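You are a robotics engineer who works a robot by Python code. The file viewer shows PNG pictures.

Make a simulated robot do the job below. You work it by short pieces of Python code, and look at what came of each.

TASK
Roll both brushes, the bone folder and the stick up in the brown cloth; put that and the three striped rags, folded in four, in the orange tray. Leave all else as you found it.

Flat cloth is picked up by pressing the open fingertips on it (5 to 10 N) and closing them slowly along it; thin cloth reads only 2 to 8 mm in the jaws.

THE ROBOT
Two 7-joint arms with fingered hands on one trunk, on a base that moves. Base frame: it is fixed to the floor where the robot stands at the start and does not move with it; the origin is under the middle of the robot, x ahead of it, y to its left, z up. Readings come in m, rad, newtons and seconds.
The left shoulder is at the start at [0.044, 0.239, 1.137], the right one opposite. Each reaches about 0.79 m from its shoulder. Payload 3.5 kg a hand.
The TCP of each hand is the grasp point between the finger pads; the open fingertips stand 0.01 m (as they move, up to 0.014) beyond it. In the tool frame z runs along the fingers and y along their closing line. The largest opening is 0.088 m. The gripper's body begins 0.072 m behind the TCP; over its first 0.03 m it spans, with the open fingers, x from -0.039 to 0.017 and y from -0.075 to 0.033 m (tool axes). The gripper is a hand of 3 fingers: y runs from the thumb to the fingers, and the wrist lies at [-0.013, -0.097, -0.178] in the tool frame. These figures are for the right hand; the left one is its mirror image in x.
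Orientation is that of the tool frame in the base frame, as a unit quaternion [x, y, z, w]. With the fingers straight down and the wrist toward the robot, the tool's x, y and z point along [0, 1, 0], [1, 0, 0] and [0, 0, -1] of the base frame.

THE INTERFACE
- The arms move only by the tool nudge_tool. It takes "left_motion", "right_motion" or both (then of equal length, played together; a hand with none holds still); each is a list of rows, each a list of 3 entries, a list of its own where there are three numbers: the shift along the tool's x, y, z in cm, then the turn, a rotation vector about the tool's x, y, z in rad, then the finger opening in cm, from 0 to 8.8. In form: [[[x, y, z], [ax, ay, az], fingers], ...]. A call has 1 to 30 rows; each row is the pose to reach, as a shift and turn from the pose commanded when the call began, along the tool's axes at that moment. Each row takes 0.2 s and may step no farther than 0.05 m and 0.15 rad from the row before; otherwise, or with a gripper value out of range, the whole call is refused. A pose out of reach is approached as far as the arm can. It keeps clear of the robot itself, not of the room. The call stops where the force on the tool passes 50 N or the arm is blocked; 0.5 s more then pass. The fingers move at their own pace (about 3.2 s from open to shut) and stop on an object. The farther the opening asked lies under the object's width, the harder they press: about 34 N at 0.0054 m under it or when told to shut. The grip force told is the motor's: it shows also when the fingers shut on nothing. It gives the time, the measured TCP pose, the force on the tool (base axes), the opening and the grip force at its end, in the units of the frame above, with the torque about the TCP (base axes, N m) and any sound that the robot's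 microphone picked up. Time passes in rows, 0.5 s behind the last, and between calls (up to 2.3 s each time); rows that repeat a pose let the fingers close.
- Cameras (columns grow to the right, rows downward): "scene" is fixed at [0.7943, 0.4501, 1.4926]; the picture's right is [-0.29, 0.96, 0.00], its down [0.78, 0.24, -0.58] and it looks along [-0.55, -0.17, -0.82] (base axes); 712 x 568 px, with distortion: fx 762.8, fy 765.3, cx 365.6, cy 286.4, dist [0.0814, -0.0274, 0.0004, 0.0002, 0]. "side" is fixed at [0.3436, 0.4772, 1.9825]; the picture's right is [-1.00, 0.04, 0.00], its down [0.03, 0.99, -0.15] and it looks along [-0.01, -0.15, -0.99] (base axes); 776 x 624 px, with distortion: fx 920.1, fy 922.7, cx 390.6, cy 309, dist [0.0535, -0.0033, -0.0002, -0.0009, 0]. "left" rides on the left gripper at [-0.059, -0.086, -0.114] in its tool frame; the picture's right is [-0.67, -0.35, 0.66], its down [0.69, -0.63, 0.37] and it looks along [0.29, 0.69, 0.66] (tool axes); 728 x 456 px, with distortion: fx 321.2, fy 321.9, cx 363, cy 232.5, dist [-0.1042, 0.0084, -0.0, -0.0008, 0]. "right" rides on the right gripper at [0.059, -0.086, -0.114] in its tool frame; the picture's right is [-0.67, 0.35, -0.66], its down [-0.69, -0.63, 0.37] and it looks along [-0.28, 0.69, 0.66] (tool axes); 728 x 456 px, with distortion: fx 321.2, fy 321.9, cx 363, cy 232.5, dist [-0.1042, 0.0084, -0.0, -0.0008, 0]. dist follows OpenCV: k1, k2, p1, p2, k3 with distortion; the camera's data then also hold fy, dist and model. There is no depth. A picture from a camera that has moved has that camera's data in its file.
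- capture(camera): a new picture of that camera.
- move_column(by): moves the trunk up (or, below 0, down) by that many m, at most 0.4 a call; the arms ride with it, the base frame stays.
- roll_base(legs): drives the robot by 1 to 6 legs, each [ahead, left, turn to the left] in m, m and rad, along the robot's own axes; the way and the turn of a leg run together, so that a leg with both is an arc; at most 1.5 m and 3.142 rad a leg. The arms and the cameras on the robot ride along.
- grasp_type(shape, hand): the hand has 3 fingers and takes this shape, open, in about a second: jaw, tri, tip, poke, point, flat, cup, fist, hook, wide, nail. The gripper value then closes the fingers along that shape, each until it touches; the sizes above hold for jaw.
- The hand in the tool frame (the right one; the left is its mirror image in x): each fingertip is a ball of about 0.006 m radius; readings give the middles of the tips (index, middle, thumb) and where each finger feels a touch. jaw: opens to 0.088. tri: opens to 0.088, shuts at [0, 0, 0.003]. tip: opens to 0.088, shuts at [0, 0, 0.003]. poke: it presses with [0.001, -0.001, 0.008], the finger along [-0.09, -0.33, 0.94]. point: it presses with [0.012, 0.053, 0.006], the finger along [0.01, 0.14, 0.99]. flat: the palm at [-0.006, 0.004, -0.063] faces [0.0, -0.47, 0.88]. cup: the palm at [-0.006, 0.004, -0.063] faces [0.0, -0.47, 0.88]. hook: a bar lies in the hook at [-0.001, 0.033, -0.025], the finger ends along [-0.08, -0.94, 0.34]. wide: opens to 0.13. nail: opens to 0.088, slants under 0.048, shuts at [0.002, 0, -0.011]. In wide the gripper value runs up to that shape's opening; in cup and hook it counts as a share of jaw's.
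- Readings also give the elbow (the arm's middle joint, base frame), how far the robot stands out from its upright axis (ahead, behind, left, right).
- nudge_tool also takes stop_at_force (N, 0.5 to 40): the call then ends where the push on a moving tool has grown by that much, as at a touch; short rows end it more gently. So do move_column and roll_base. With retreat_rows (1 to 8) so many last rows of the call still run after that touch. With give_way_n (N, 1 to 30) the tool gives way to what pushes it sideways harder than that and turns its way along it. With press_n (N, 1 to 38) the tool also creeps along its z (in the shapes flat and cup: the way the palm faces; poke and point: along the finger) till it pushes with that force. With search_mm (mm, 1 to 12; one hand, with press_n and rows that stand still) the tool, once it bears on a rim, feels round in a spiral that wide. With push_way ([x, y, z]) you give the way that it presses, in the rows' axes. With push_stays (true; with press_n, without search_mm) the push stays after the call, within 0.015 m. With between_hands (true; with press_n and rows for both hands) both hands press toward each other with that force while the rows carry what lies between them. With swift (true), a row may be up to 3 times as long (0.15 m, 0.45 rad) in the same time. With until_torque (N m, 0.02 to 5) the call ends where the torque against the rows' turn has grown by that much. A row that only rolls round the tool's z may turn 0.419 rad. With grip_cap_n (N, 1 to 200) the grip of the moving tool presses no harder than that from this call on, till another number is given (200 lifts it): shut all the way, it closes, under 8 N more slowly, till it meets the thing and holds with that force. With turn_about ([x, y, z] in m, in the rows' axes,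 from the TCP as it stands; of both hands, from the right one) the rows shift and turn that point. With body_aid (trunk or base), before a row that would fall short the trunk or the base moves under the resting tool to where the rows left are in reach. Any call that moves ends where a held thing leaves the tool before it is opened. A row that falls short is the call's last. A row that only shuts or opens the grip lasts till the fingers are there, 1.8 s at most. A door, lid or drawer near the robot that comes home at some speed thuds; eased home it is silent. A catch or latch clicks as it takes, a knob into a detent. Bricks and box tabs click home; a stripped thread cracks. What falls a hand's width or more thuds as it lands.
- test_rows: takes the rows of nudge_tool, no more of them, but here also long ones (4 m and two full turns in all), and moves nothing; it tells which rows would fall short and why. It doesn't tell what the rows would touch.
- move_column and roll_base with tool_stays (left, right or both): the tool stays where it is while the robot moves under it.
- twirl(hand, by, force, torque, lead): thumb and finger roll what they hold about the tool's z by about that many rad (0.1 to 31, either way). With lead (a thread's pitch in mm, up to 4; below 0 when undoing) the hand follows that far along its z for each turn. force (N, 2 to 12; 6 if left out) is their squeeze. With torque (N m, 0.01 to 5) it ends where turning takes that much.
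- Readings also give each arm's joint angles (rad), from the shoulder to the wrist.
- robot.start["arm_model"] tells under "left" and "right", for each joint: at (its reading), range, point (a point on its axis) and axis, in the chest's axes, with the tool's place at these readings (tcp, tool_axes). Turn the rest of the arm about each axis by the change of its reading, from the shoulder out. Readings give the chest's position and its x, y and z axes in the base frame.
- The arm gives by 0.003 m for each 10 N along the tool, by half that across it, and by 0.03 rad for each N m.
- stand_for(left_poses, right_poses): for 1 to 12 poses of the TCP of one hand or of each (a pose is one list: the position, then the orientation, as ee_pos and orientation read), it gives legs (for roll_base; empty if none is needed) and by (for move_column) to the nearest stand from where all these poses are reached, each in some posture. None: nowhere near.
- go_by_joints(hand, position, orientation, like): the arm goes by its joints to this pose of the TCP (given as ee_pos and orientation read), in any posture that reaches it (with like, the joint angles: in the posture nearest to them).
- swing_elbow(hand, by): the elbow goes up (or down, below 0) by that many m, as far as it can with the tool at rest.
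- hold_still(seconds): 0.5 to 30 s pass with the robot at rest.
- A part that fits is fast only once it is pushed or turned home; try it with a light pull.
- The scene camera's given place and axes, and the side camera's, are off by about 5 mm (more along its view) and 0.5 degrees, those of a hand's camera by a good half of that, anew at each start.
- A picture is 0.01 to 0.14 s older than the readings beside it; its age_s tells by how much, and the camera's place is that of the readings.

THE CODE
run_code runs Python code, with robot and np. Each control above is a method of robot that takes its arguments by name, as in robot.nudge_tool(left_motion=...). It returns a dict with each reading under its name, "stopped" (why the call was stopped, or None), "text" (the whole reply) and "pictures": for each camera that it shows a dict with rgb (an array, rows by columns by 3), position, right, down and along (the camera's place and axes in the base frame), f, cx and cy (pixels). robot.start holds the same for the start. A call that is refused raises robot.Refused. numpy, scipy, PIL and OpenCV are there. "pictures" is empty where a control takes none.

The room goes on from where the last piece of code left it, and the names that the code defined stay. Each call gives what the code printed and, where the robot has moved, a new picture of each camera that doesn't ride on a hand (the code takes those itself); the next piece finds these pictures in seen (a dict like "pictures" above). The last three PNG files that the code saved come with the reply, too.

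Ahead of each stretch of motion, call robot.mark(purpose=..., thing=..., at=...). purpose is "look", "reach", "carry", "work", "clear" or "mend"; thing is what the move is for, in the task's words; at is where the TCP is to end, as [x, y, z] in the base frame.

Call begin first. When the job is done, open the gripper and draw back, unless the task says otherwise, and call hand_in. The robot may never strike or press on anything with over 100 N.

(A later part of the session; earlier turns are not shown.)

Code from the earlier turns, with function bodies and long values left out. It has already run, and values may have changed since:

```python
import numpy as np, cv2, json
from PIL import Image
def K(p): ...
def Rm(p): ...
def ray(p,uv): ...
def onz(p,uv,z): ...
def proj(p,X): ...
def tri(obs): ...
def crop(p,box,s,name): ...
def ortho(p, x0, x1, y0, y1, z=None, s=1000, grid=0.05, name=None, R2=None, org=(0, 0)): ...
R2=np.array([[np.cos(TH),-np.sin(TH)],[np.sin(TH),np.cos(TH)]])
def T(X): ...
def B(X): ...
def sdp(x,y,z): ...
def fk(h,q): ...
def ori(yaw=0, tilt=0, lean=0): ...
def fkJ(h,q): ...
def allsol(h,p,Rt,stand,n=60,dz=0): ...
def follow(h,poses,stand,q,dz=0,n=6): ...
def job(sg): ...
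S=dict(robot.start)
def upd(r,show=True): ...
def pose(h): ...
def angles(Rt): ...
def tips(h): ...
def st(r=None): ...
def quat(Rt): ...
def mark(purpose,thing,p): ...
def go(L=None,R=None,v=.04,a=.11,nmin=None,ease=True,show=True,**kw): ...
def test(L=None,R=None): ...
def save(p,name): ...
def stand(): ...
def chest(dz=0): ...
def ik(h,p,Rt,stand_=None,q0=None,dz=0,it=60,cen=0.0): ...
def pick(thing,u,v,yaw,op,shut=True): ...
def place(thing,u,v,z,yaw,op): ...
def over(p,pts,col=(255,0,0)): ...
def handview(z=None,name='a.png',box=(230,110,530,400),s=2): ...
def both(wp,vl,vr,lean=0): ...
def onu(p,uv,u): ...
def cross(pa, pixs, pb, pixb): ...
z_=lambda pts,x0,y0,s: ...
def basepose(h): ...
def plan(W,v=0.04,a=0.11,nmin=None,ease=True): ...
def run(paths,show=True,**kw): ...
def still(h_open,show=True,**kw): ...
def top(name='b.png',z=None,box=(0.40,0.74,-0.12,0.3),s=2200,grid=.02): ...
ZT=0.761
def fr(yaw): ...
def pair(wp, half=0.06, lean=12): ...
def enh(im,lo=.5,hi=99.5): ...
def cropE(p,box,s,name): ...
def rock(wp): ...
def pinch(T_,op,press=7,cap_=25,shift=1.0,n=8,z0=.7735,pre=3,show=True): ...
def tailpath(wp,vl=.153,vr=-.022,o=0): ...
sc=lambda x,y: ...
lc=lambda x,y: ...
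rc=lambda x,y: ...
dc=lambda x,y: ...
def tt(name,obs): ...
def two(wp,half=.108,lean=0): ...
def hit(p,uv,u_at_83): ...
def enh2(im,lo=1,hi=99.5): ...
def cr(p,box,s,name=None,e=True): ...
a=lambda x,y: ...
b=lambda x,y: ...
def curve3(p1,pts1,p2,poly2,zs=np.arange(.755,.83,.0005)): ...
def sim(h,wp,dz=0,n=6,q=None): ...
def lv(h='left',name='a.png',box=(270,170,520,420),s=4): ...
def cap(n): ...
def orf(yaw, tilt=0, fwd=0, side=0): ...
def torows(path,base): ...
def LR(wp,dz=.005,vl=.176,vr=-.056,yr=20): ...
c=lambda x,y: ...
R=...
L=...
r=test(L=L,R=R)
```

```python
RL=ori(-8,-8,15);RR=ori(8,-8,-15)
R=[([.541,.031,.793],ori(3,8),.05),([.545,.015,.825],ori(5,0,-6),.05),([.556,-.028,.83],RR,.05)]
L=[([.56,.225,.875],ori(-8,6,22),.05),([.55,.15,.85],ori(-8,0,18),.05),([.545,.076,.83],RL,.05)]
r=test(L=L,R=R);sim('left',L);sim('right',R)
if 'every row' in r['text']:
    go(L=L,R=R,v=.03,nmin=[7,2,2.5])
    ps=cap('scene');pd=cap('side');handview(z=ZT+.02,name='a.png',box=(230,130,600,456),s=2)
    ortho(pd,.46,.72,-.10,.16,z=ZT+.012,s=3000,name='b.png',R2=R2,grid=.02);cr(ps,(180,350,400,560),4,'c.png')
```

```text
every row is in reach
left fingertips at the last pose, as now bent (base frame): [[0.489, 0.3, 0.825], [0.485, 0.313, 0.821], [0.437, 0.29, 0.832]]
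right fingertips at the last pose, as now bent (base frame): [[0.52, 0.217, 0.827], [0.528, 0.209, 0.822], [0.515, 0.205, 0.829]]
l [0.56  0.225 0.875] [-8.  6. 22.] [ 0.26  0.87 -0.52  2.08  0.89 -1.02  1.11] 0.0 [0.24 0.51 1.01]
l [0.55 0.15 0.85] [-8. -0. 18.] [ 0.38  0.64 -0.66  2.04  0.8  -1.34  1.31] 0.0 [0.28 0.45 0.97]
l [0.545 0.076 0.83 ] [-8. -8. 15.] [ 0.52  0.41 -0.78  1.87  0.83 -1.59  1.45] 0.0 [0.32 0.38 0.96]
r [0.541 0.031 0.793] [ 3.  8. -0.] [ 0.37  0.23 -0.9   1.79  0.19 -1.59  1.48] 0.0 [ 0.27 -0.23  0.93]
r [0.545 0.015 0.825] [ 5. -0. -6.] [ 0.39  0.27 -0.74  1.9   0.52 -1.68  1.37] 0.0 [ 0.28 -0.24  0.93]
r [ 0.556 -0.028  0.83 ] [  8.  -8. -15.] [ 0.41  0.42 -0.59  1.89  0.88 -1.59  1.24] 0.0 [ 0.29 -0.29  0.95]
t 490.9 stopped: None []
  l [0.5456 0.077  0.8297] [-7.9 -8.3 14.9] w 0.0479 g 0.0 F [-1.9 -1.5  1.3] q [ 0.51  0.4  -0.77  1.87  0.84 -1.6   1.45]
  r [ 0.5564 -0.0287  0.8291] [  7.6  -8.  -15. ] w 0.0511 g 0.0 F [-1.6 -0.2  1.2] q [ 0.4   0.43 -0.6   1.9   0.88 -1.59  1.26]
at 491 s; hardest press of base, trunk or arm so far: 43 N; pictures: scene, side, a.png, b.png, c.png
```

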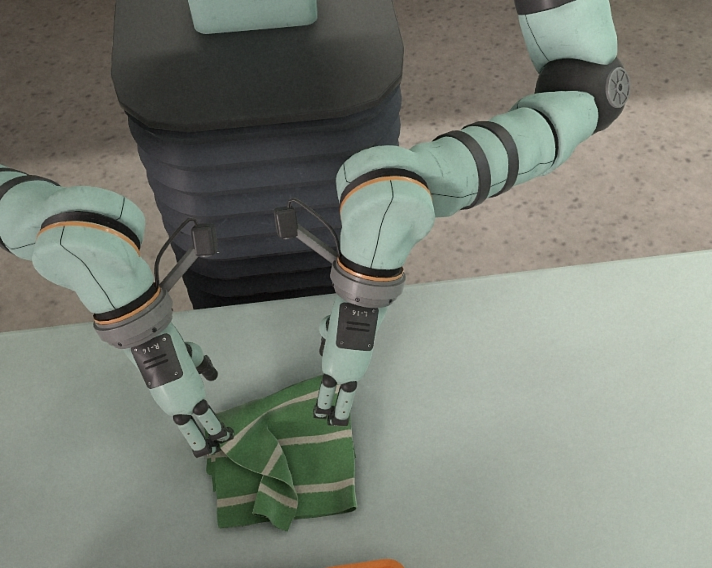

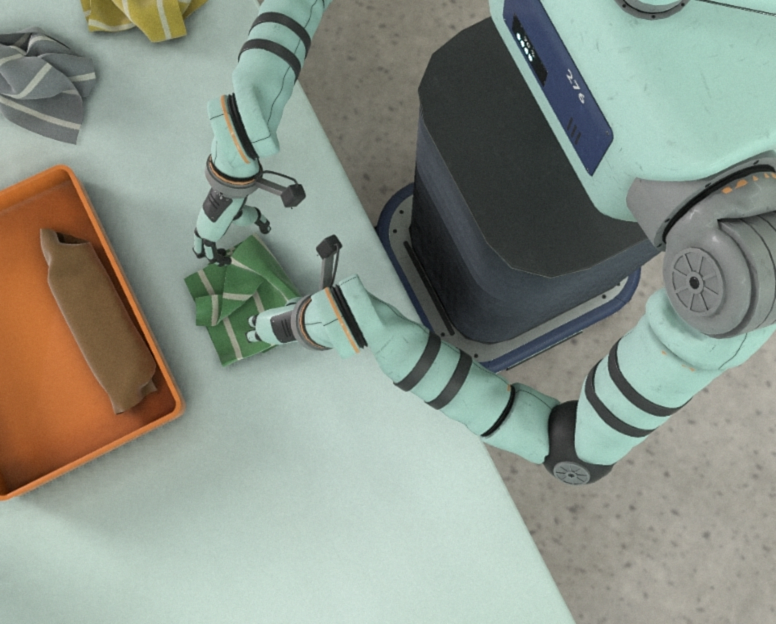

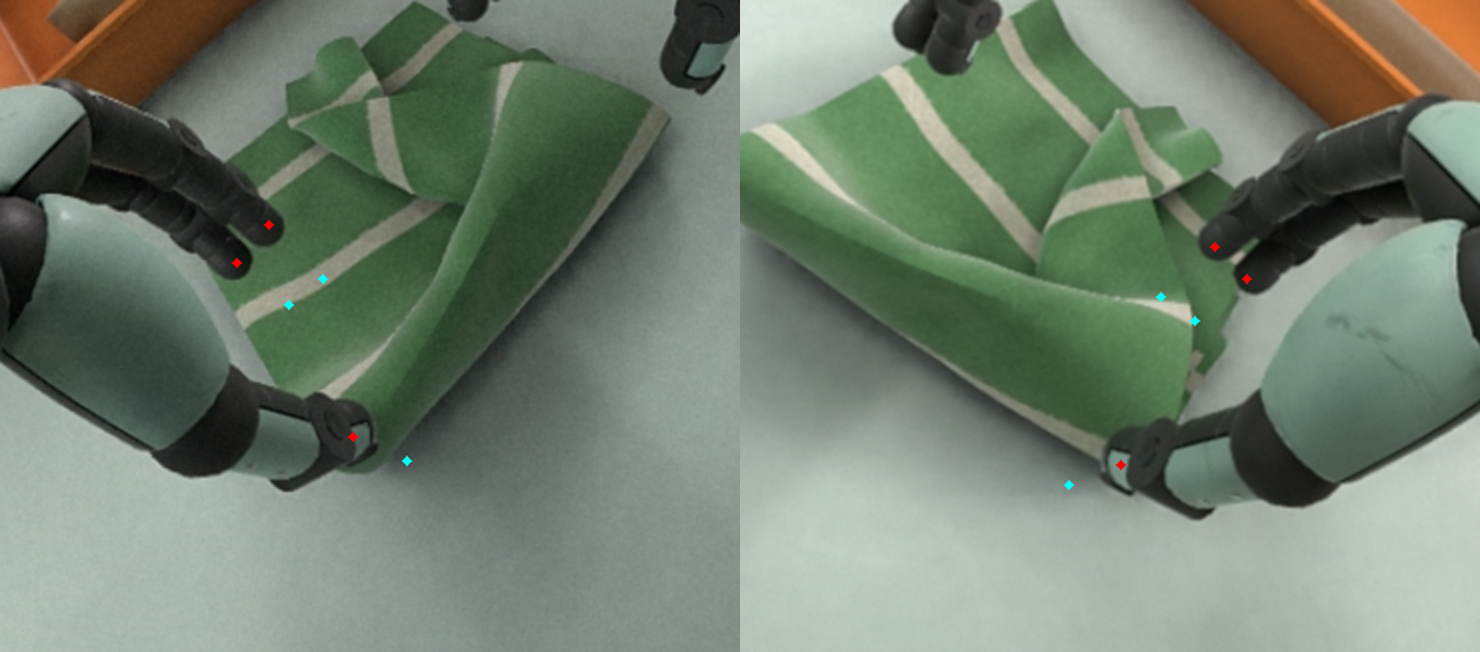

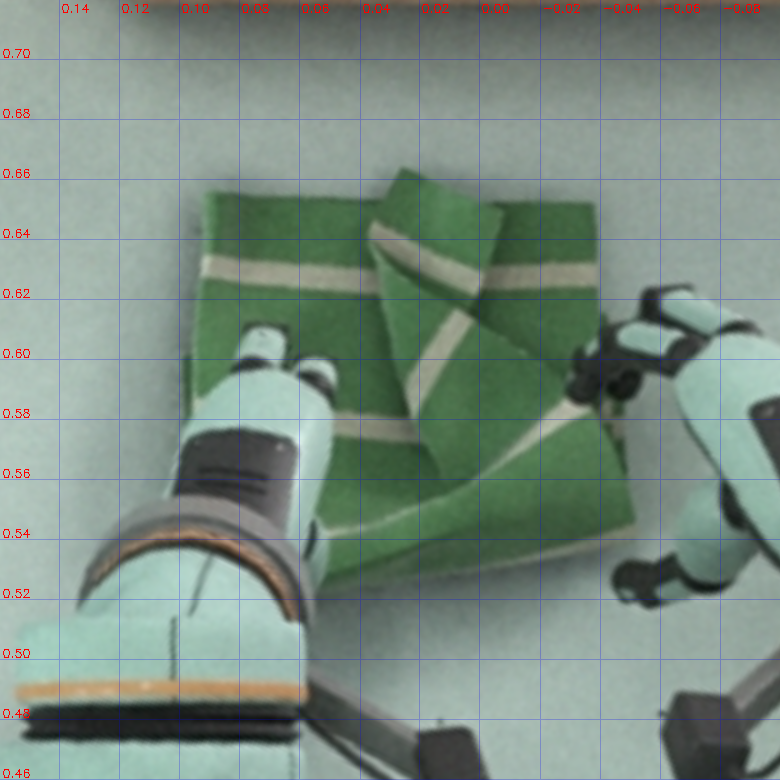

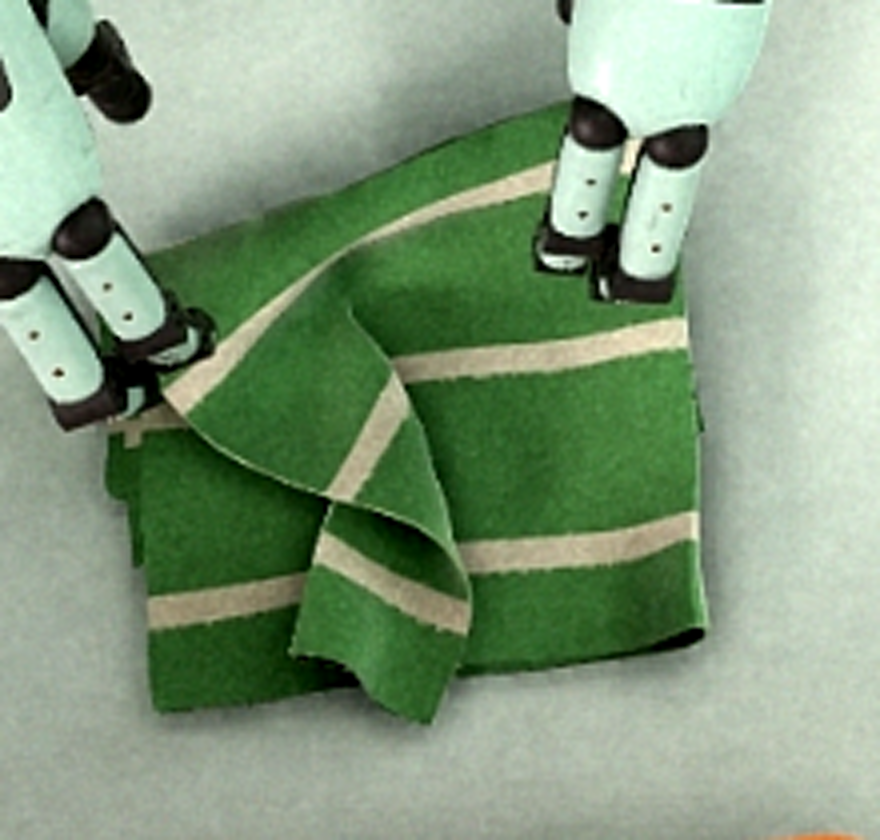

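```python
RF=ori(68,1,12)
L=[([.59,.085,.835],ori(30,-3,14),.032),([.634,.082,.80],RF,.032),([.636,.081,.773],RF,.032)]
R=[([.56,-.09,.86],ori(5,-5,-30),.05),([.57,-.14,.885],ori(0,0,-45),.05),([.57,-.15,.89],ori(0,0,-50),.05)]
r=test(L=L,R=R);sl=sim('left',L+[([.60,.09,.92],ori(35,0,30)),([.57,.10,1.03],ori(0,0,45))]);sim('right',R)
```

```text
every row is in reach
left fingertips at the last pose, as now bent (base frame): [[0.548, 0.371, 0.772], [0.534, 0.369, 0.769], [0.545, 0.309, 0.771]]
right fingertips at the last pose, as now bent (base frame): [[0.606, 0.12, 0.891], [0.61, 0.112, 0.881], [0.55, 0.091, 0.888]]
l [0.59  0.085 0.835] [30. -3. 14.] [ 0.46  0.13 -0.67  1.74  0.43 -1.92  2.01] 0.0 [0.3  0.3  0.94]
l [0.634 0.082 0.8  ] [68.  1. 12.] [ 0.63 -0.24 -0.42  1.12  0.04 -2.04  2.54] 0.0 [0.32 0.18 0.97]
l [0.636 0.081 0.773] [68.  1. 12.] [ 0.64 -0.25 -0.41  1.   -0.03 -1.92  2.53] 0.0 [0.33 0.18 0.97]
l [0.6  0.09 0.92] [35. -0. 30.] [ 0.36  0.02 -0.5   1.98  0.28 -1.86  1.93] 0.0 [0.27 0.27 0.92]
l [0.57 0.1  1.03] [ 0. -0. 45.] [ 0.45  0.28 -0.22  2.21  1.15 -1.75  1.53] 0.0 [0.3  0.35 0.95]
r [ 0.56 -0.09  0.86] [  5.  -5. -30.] [ 0.27  0.61 -0.4   1.97  1.09 -1.29  1.11] 0.0 [ 0.25 -0.35  0.96]
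r [ 0.57  -0.14   0.885] [  0.  -0. -45.] [ 0.12  0.69 -0.22  1.93  1.31 -0.98  0.86] 0.0 [ 0.21 -0.38  0.97]
r [ 0.57 -0.15  0.89] [  0.  -0. -50.] [ 0.1   0.71 -0.19  1.89  1.46 -0.92  0.75] 0.0 [ 0.2  -0.38  0.98]
at 491 s; hardest press of base, trunk or arm so far: 43 N; pictures: scene, side
```

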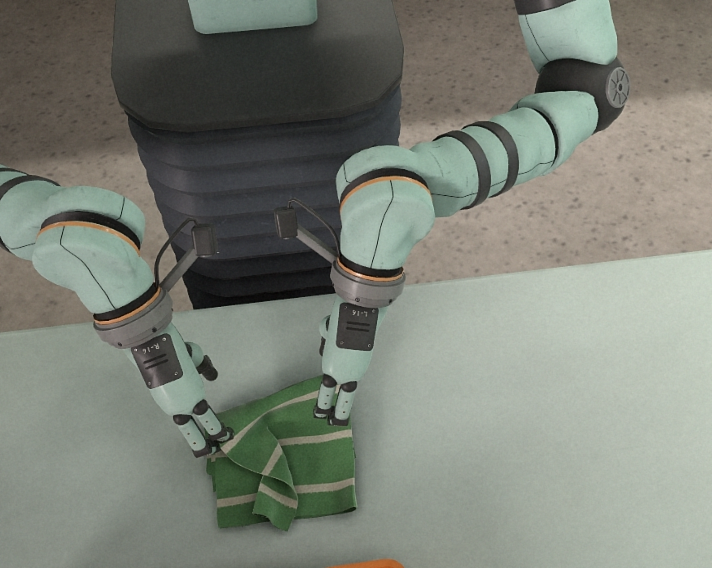

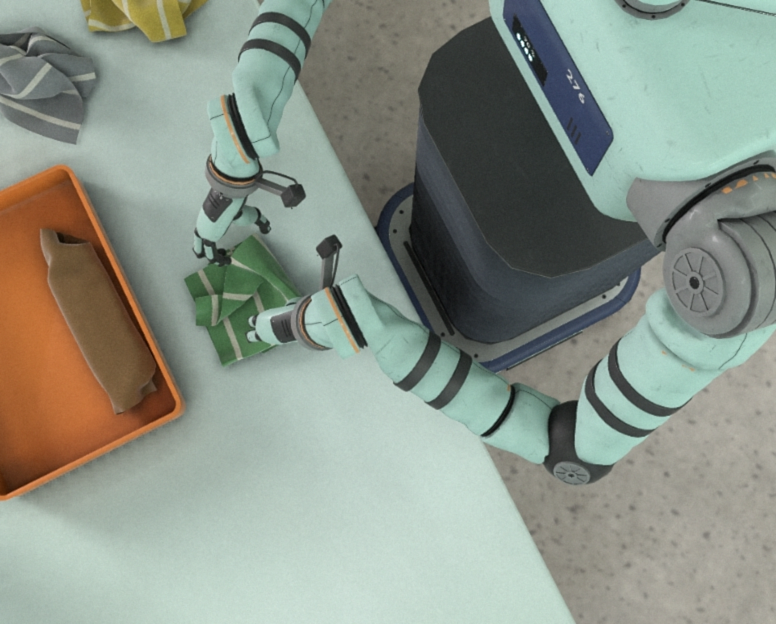

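```python
L=[([.59,.085,.835],ori(30,-3,14),.036),([.633,.085,.80],RF,.036),([.635,.084,.774],RF,.036)]
mark('mend','green striped rag',(.635,.084,.771))
go(L=L,R=R,v=.03,nmin=[1,1,2]);print(tips('left').round(4))
pl=lv(name='b.png')
still({'left':[.036]*4},press_n=6);print(tips('left').round(4))
still({'left':list(np.linspace(.03,0,6))+[0]},grip_cap_n=28)
pl=lv(name='a.png');ps=cap('scene');cr(ps,(180,350,400,560),4,'c.png')
```

```text
t 494.6 stopped: None []
  l [0.6354 0.0833 0.7745] [68.1  1.1 12.1] w 0.0339 g 0.0 F [-0.3 -1.6  2.5] q [ 0.78 -0.04 -0.8   1.04  0.53 -2.1   2.86]
  r [ 0.57   -0.1507  0.8888] [  0.    0.2 -50.3] w 0.0511 g 0.1 F [0.4 1.5 0.1] q [ 0.09  0.68 -0.16  1.9   1.46 -0.95  0.74]
[[0.6495 0.1035 0.7717]
 [0.6363 0.1068 0.7693]
 [0.6272 0.0611 0.772 ]]
t 495.9 stopped: None []
  l [0.6353 0.0823 0.7723] [68.   1.  12.1] w 0.0357 g 0.1 F [-0.6 -0.9  4.5] q [ 0.78 -0.04 -0.81  1.03  0.52 -2.09  2.86]
  r [ 0.57   -0.1507  0.889 ] [ -0.    0.1 -50.2] w 0.0511 g 0.1 F [ 1.   0.4 -0.8] q [ 0.09  0.68 -0.16  1.9   1.46 -0.95  0.74]
[[0.6494 0.1024 0.7695]
 [0.6365 0.1077 0.7679]
 [0.6262 0.0602 0.7698]]
t 498.4 stopped: None []
  l [0.6356 0.0829 0.7719] [68.1  1.  12.1] w 0.0046 g 28.4 F [-0.2 -1.3  2. ] q [ 0.78 -0.04 -0.81  1.03  0.52 -2.09  2.86]
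  r [ 0.5701 -0.1505  0.8891] [  0.    0.2 -50.3] w 0.0511 g 0.0 F [ 1.   0.5 -0.9] q [ 0.09  0.68 -0.16  1.9   1.46 -0.95  0.74]
at 499 s; hardest press of base, trunk or arm so far: 43 N; pictures: scene, side, b.png, a.png, c.png
```

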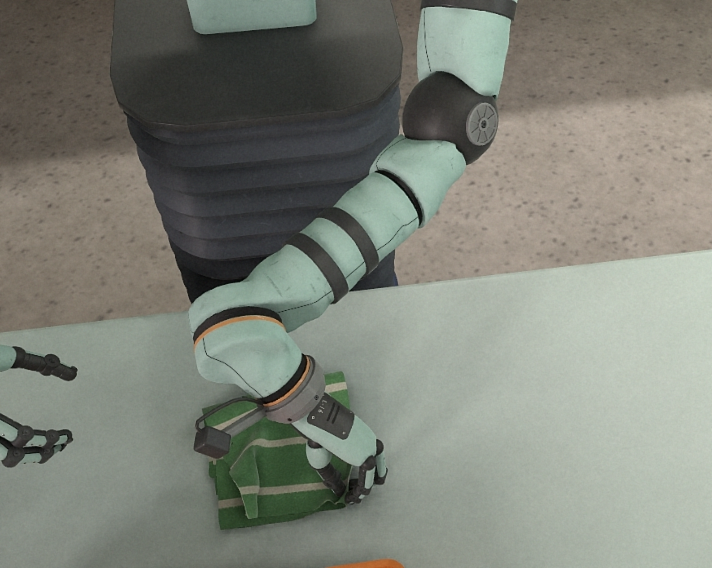

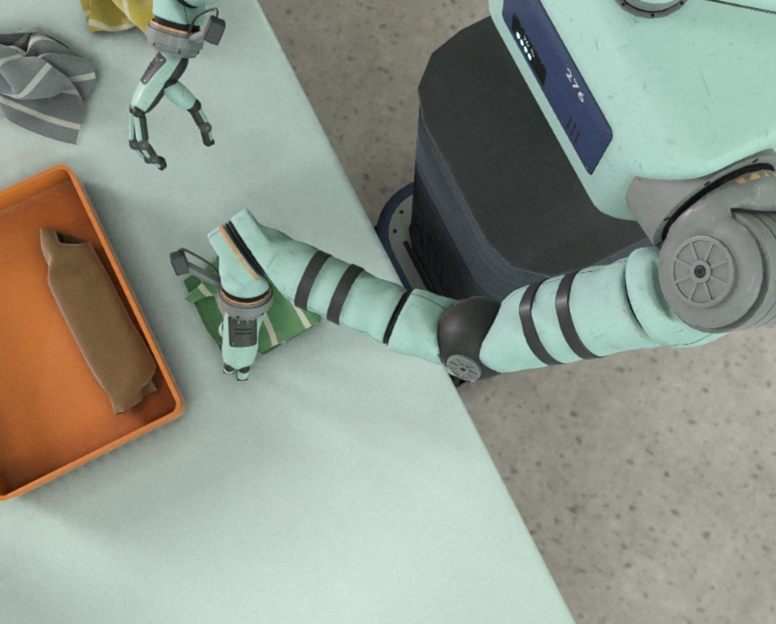

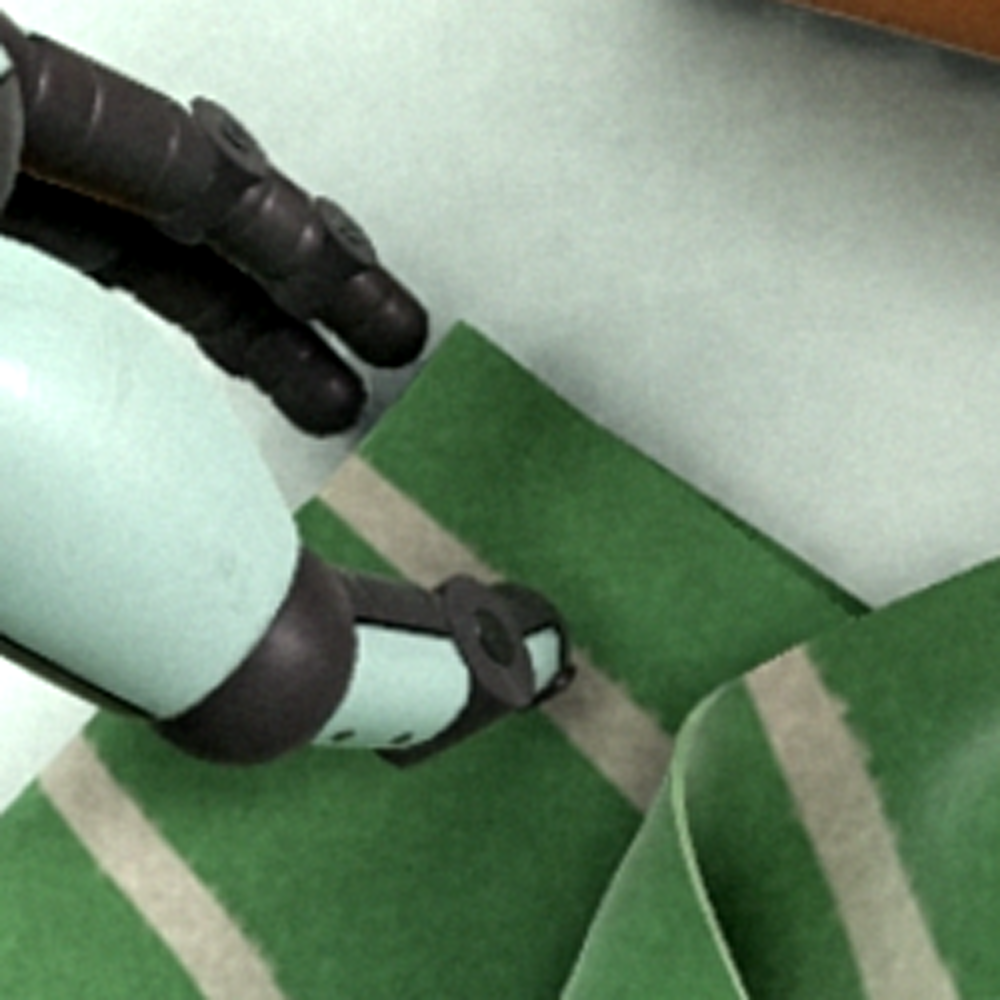

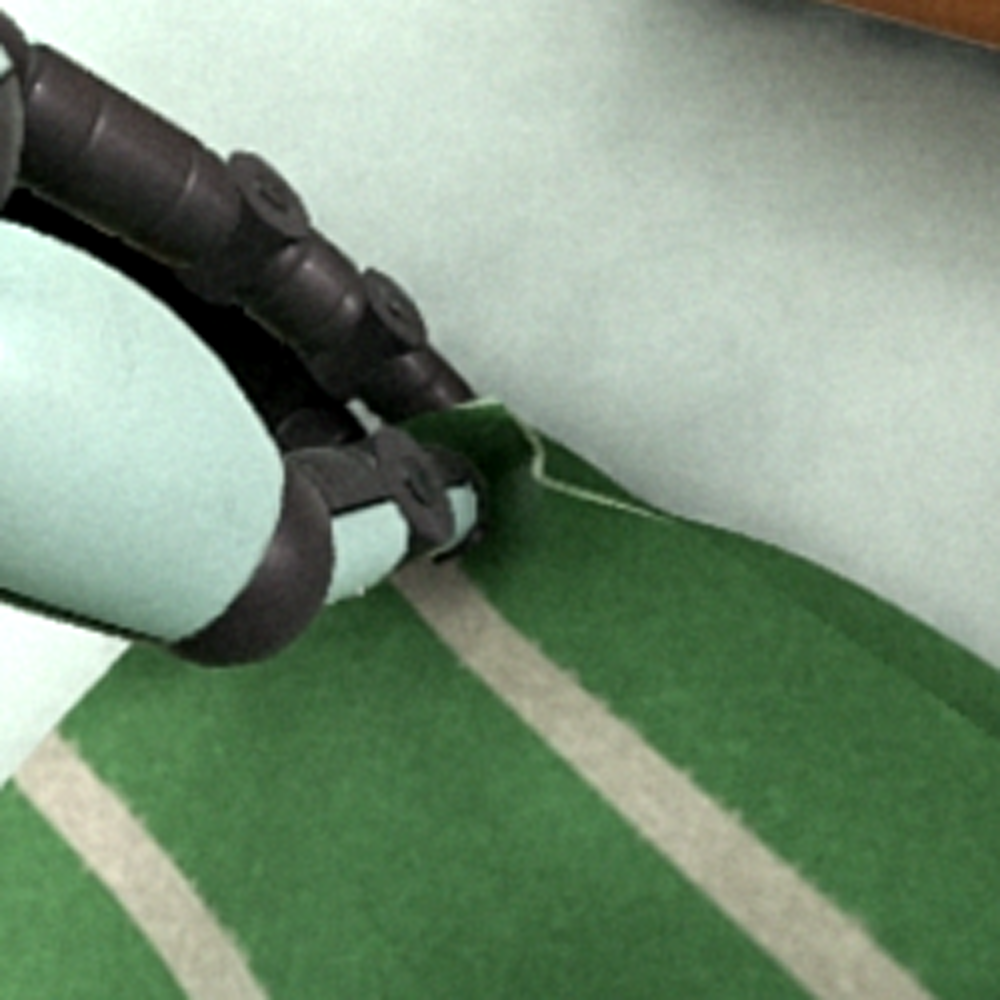

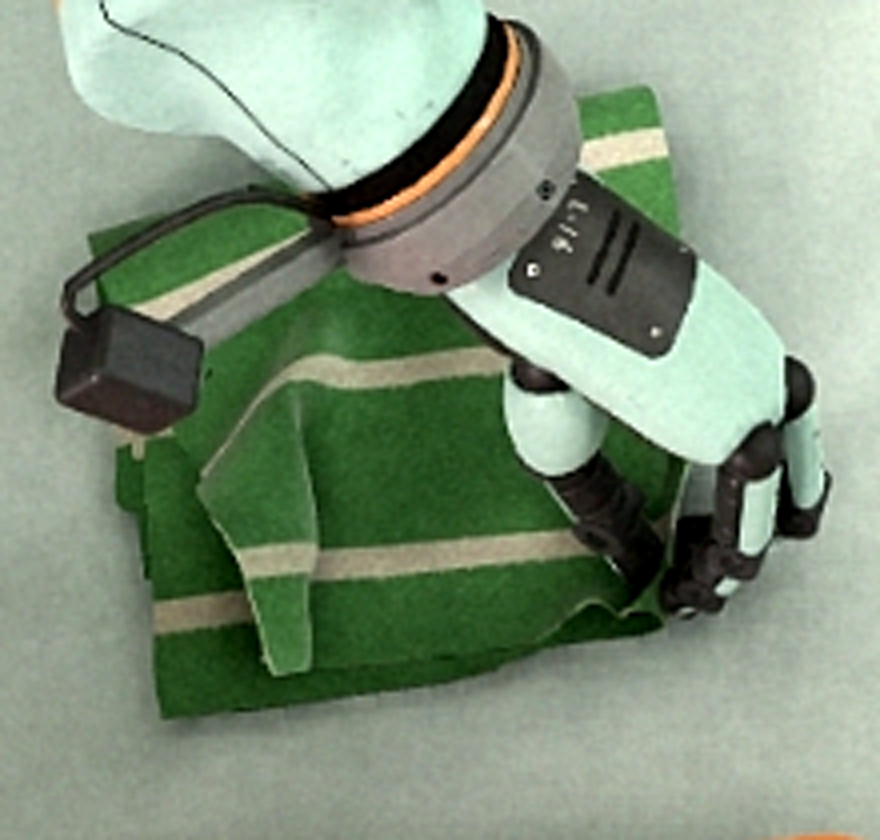

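```python
L=[([.625,.088,.83],ori(55,1,18),0),([.595,.098,.92],ori(28,3,38),0),([.57,.105,1.01],ori(5,4,58),0)]
r=test(L=L);sim('left',L)
if 'every row' in r['text']:
    go(L=L,v=.022,a=.1);print(T(S['left_elbow']).round(3))
    ps=cap('scene');pd=cap('side');pr=cap('right');pl=cap('left');Image.fromarray(np.hstack([pl['rgb'],pr['rgb']])).save('a.png')
    cr(pd,(170,220,340,400),5,'b.png');cr(ps,(200,240,420,500),4,'c.png')
```

```text
every row is in reach
left fingertips at the last pose, as now bent (base frame): [[0.48, 0.333, 1.013], [0.477, 0.34, 1.002], [0.47, 0.332, 1.009]]
l [0.625 0.088 0.83 ] [55.  1. 18.] [ 0.57  0.01 -0.67  1.49  0.31 -2.07  2.5 ] 0.0 [0.32 0.26 0.95]
l [0.595 0.098 0.92 ] [28.  3. 38.] [ 0.39  0.36 -0.66  2.08  0.38 -1.6   2.07] 0.0 [0.29 0.37 0.94]
l [0.57  0.105 1.01 ] [ 5.  4. 58.] [ 0.38  0.69 -0.49  2.22  0.83 -0.98  1.68] 0.0 [0.28 0.46 0.99]
t 502.7 stopped: None []
  l [0.5697 0.1053 1.0096] [ 4.8  4.1 57.9] w 0.0024 g 28.4 F [ 1.2 -0.1  2.4] q [ 0.66  1.   -0.87  2.24  0.52 -0.77  2.19]
  r [ 0.5699 -0.15    0.8893] [  0.    0.2 -50.3] w 0.0511 g 0.1 F [ 0.2 -0.8 -1.5] q [ 0.09  0.68 -0.16  1.9   1.47 -0.95  0.74]
[0.328 0.513 1.078]
at 505 s; hardest press of base, trunk or arm so far: 43 N; pictures: scene, side, a.png, b.png, c.png
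```

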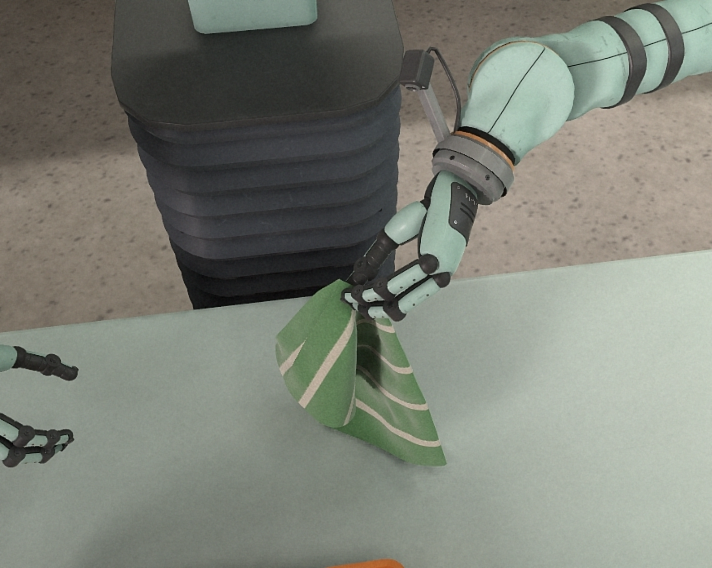

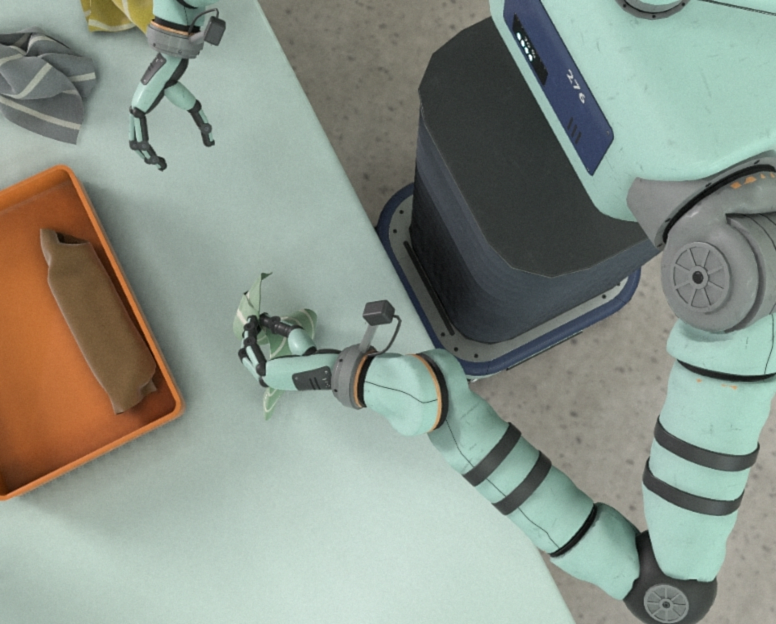

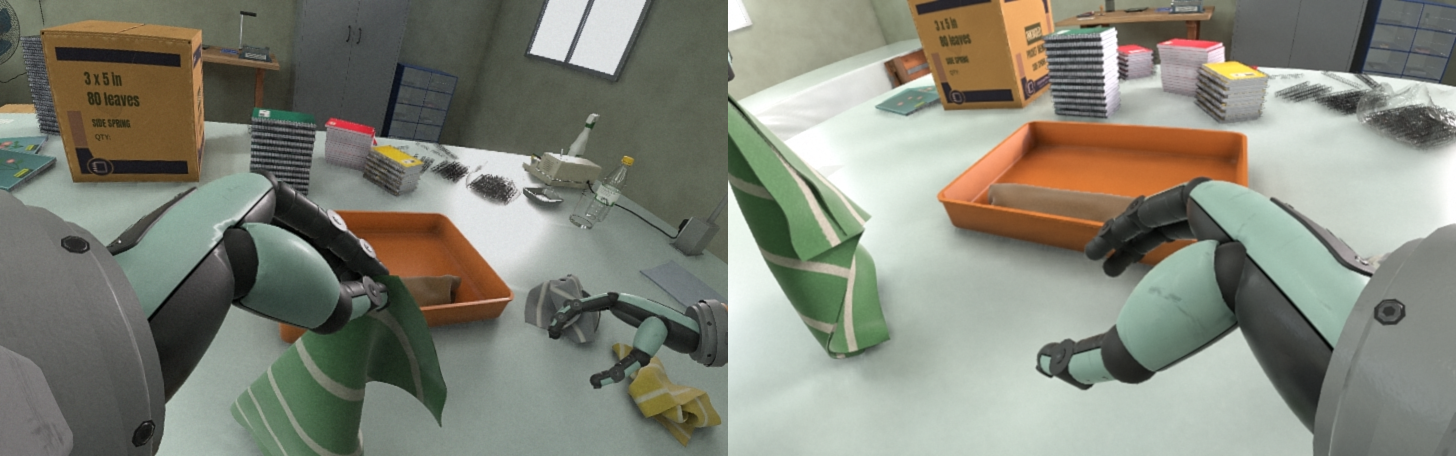

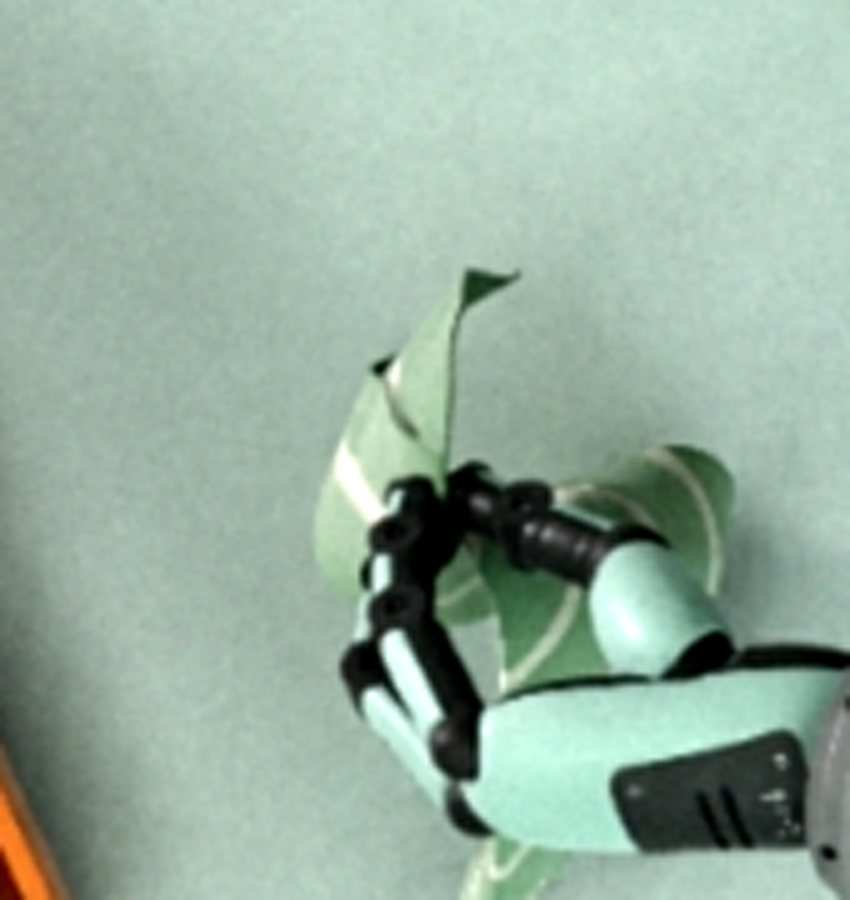

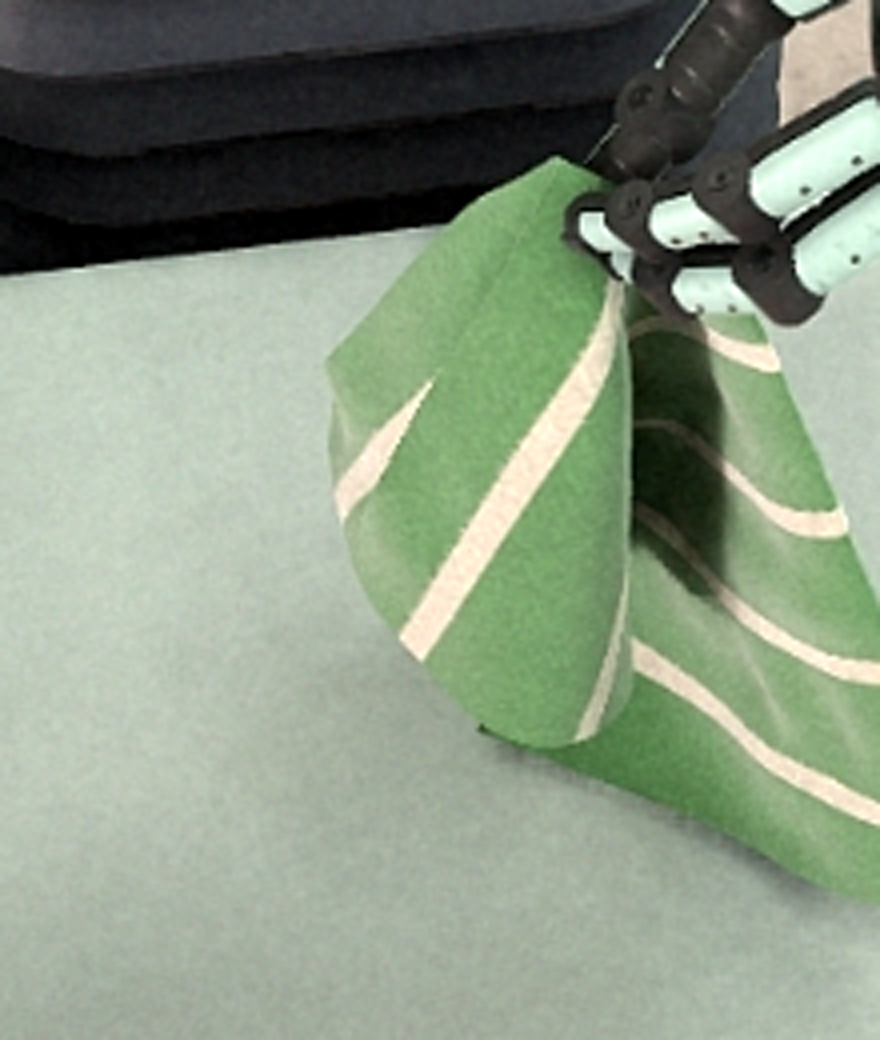

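```python
cr(pr,(0,90,200,370),4,'a.png');cr(pl,(340,260,470,450),6,'b.png');cr(pd,(230,255,300,325),12,'c.png')
```

```text
at 505 s; hardest press of base, trunk or arm so far: 43 N; pictures: a.png, b.png, c.png
```

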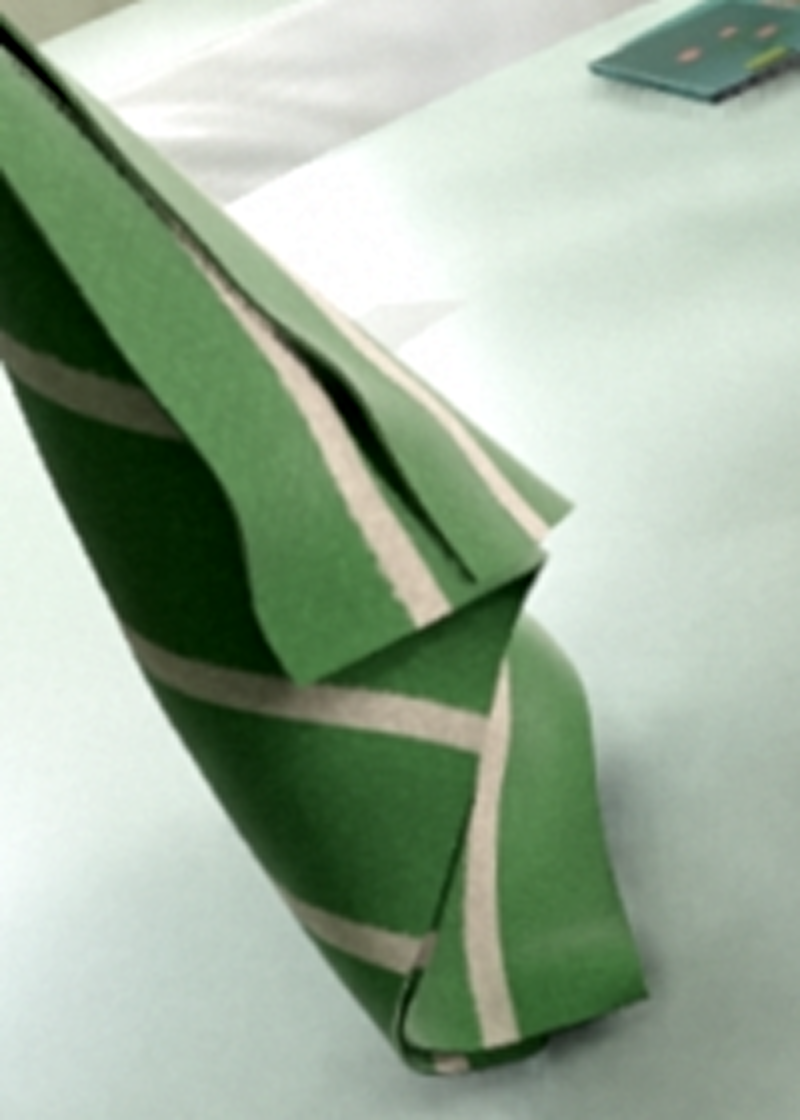

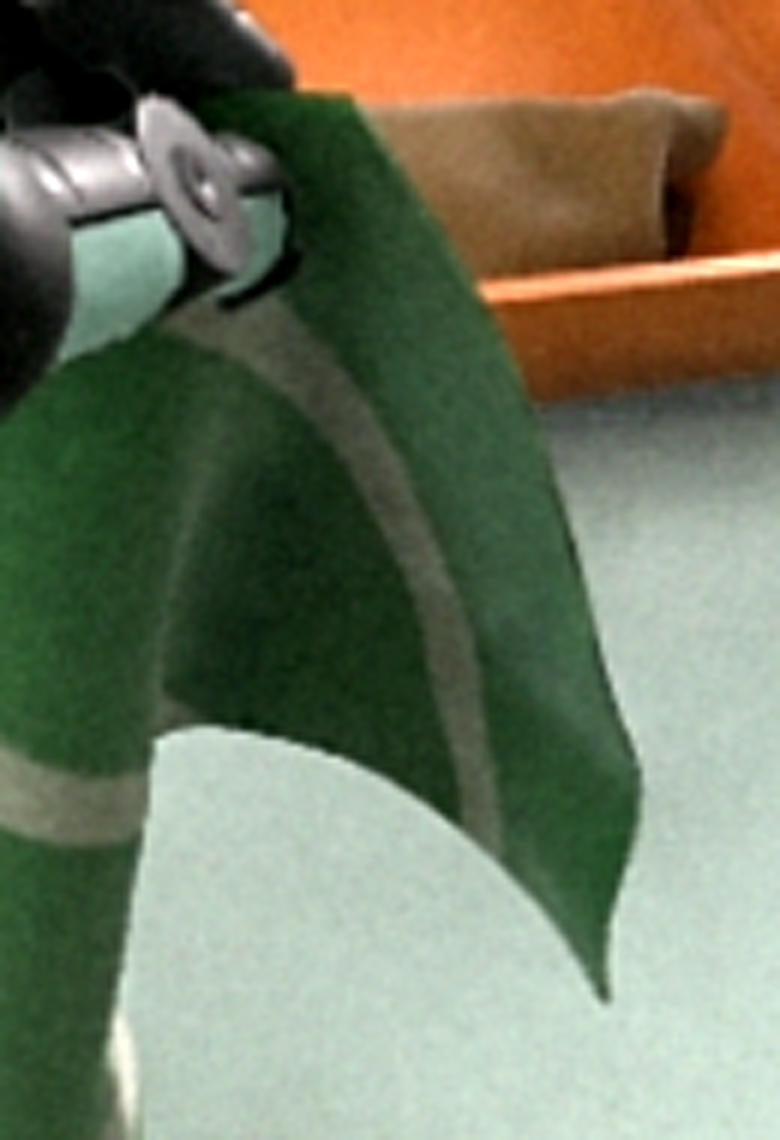

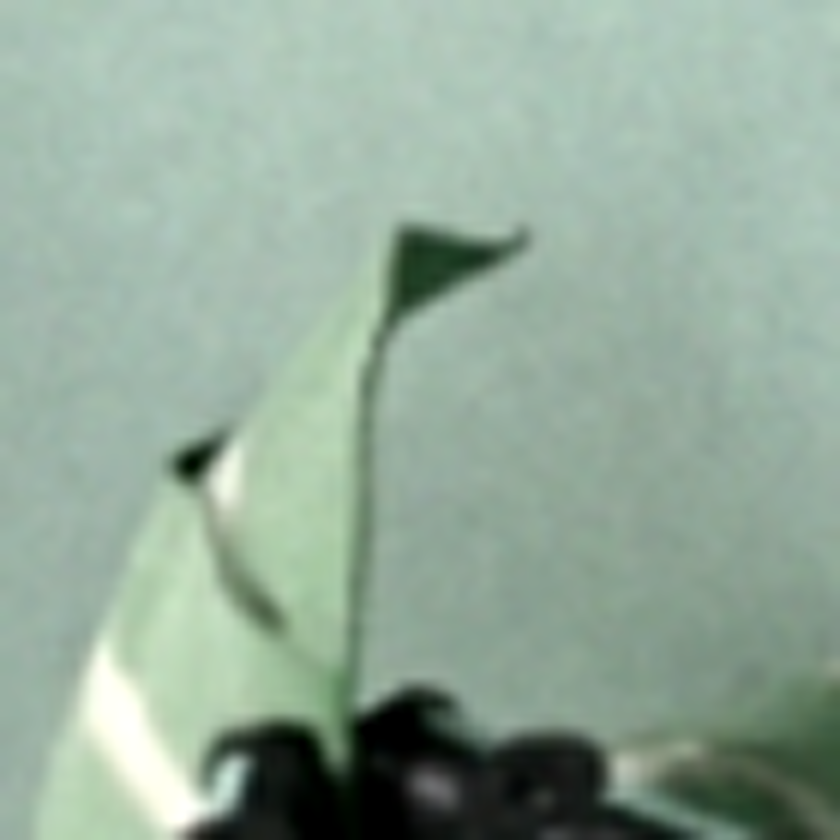

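```python
import inspect
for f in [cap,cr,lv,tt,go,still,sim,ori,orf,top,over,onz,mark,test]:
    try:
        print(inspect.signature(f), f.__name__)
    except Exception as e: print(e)
st()
pr=cap('right');pl=cap('left');pd=cap('side');ps=cap('scene')
A=tt('A',[(pr,(74.5,260.5)),(pl,(440.5,426)),(pd,(273.5,274))])
Bc=tt('B',[(pr,(120,234)),(pd,(244,293))])
cr(pr,(0,100,364,456),3,'a.png')
cr(pd,(130,170,430,420),3,'b.png')
save(ps,'c.png') if False else cr(ps,(0,0,712,568),1.5,'c.png')
```

```text
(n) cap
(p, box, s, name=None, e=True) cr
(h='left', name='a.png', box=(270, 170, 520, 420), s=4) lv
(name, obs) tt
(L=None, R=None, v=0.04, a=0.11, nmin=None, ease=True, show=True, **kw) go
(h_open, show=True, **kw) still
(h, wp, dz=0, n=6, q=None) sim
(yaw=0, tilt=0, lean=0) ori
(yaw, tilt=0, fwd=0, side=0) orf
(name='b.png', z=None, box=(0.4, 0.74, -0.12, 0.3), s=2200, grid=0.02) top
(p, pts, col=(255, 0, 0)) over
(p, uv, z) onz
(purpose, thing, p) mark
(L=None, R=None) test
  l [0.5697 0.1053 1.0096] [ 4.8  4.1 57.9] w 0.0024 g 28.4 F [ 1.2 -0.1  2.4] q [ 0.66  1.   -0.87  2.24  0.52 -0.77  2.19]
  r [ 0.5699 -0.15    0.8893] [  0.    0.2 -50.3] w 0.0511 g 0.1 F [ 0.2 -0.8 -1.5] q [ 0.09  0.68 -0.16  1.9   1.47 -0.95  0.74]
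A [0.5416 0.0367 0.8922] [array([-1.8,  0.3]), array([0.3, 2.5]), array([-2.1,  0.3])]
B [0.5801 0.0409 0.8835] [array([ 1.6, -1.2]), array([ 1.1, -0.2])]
at 509 s; hardest press of base, trunk or arm so far: 43 N; pictures: a.png, b.png, c.png
```

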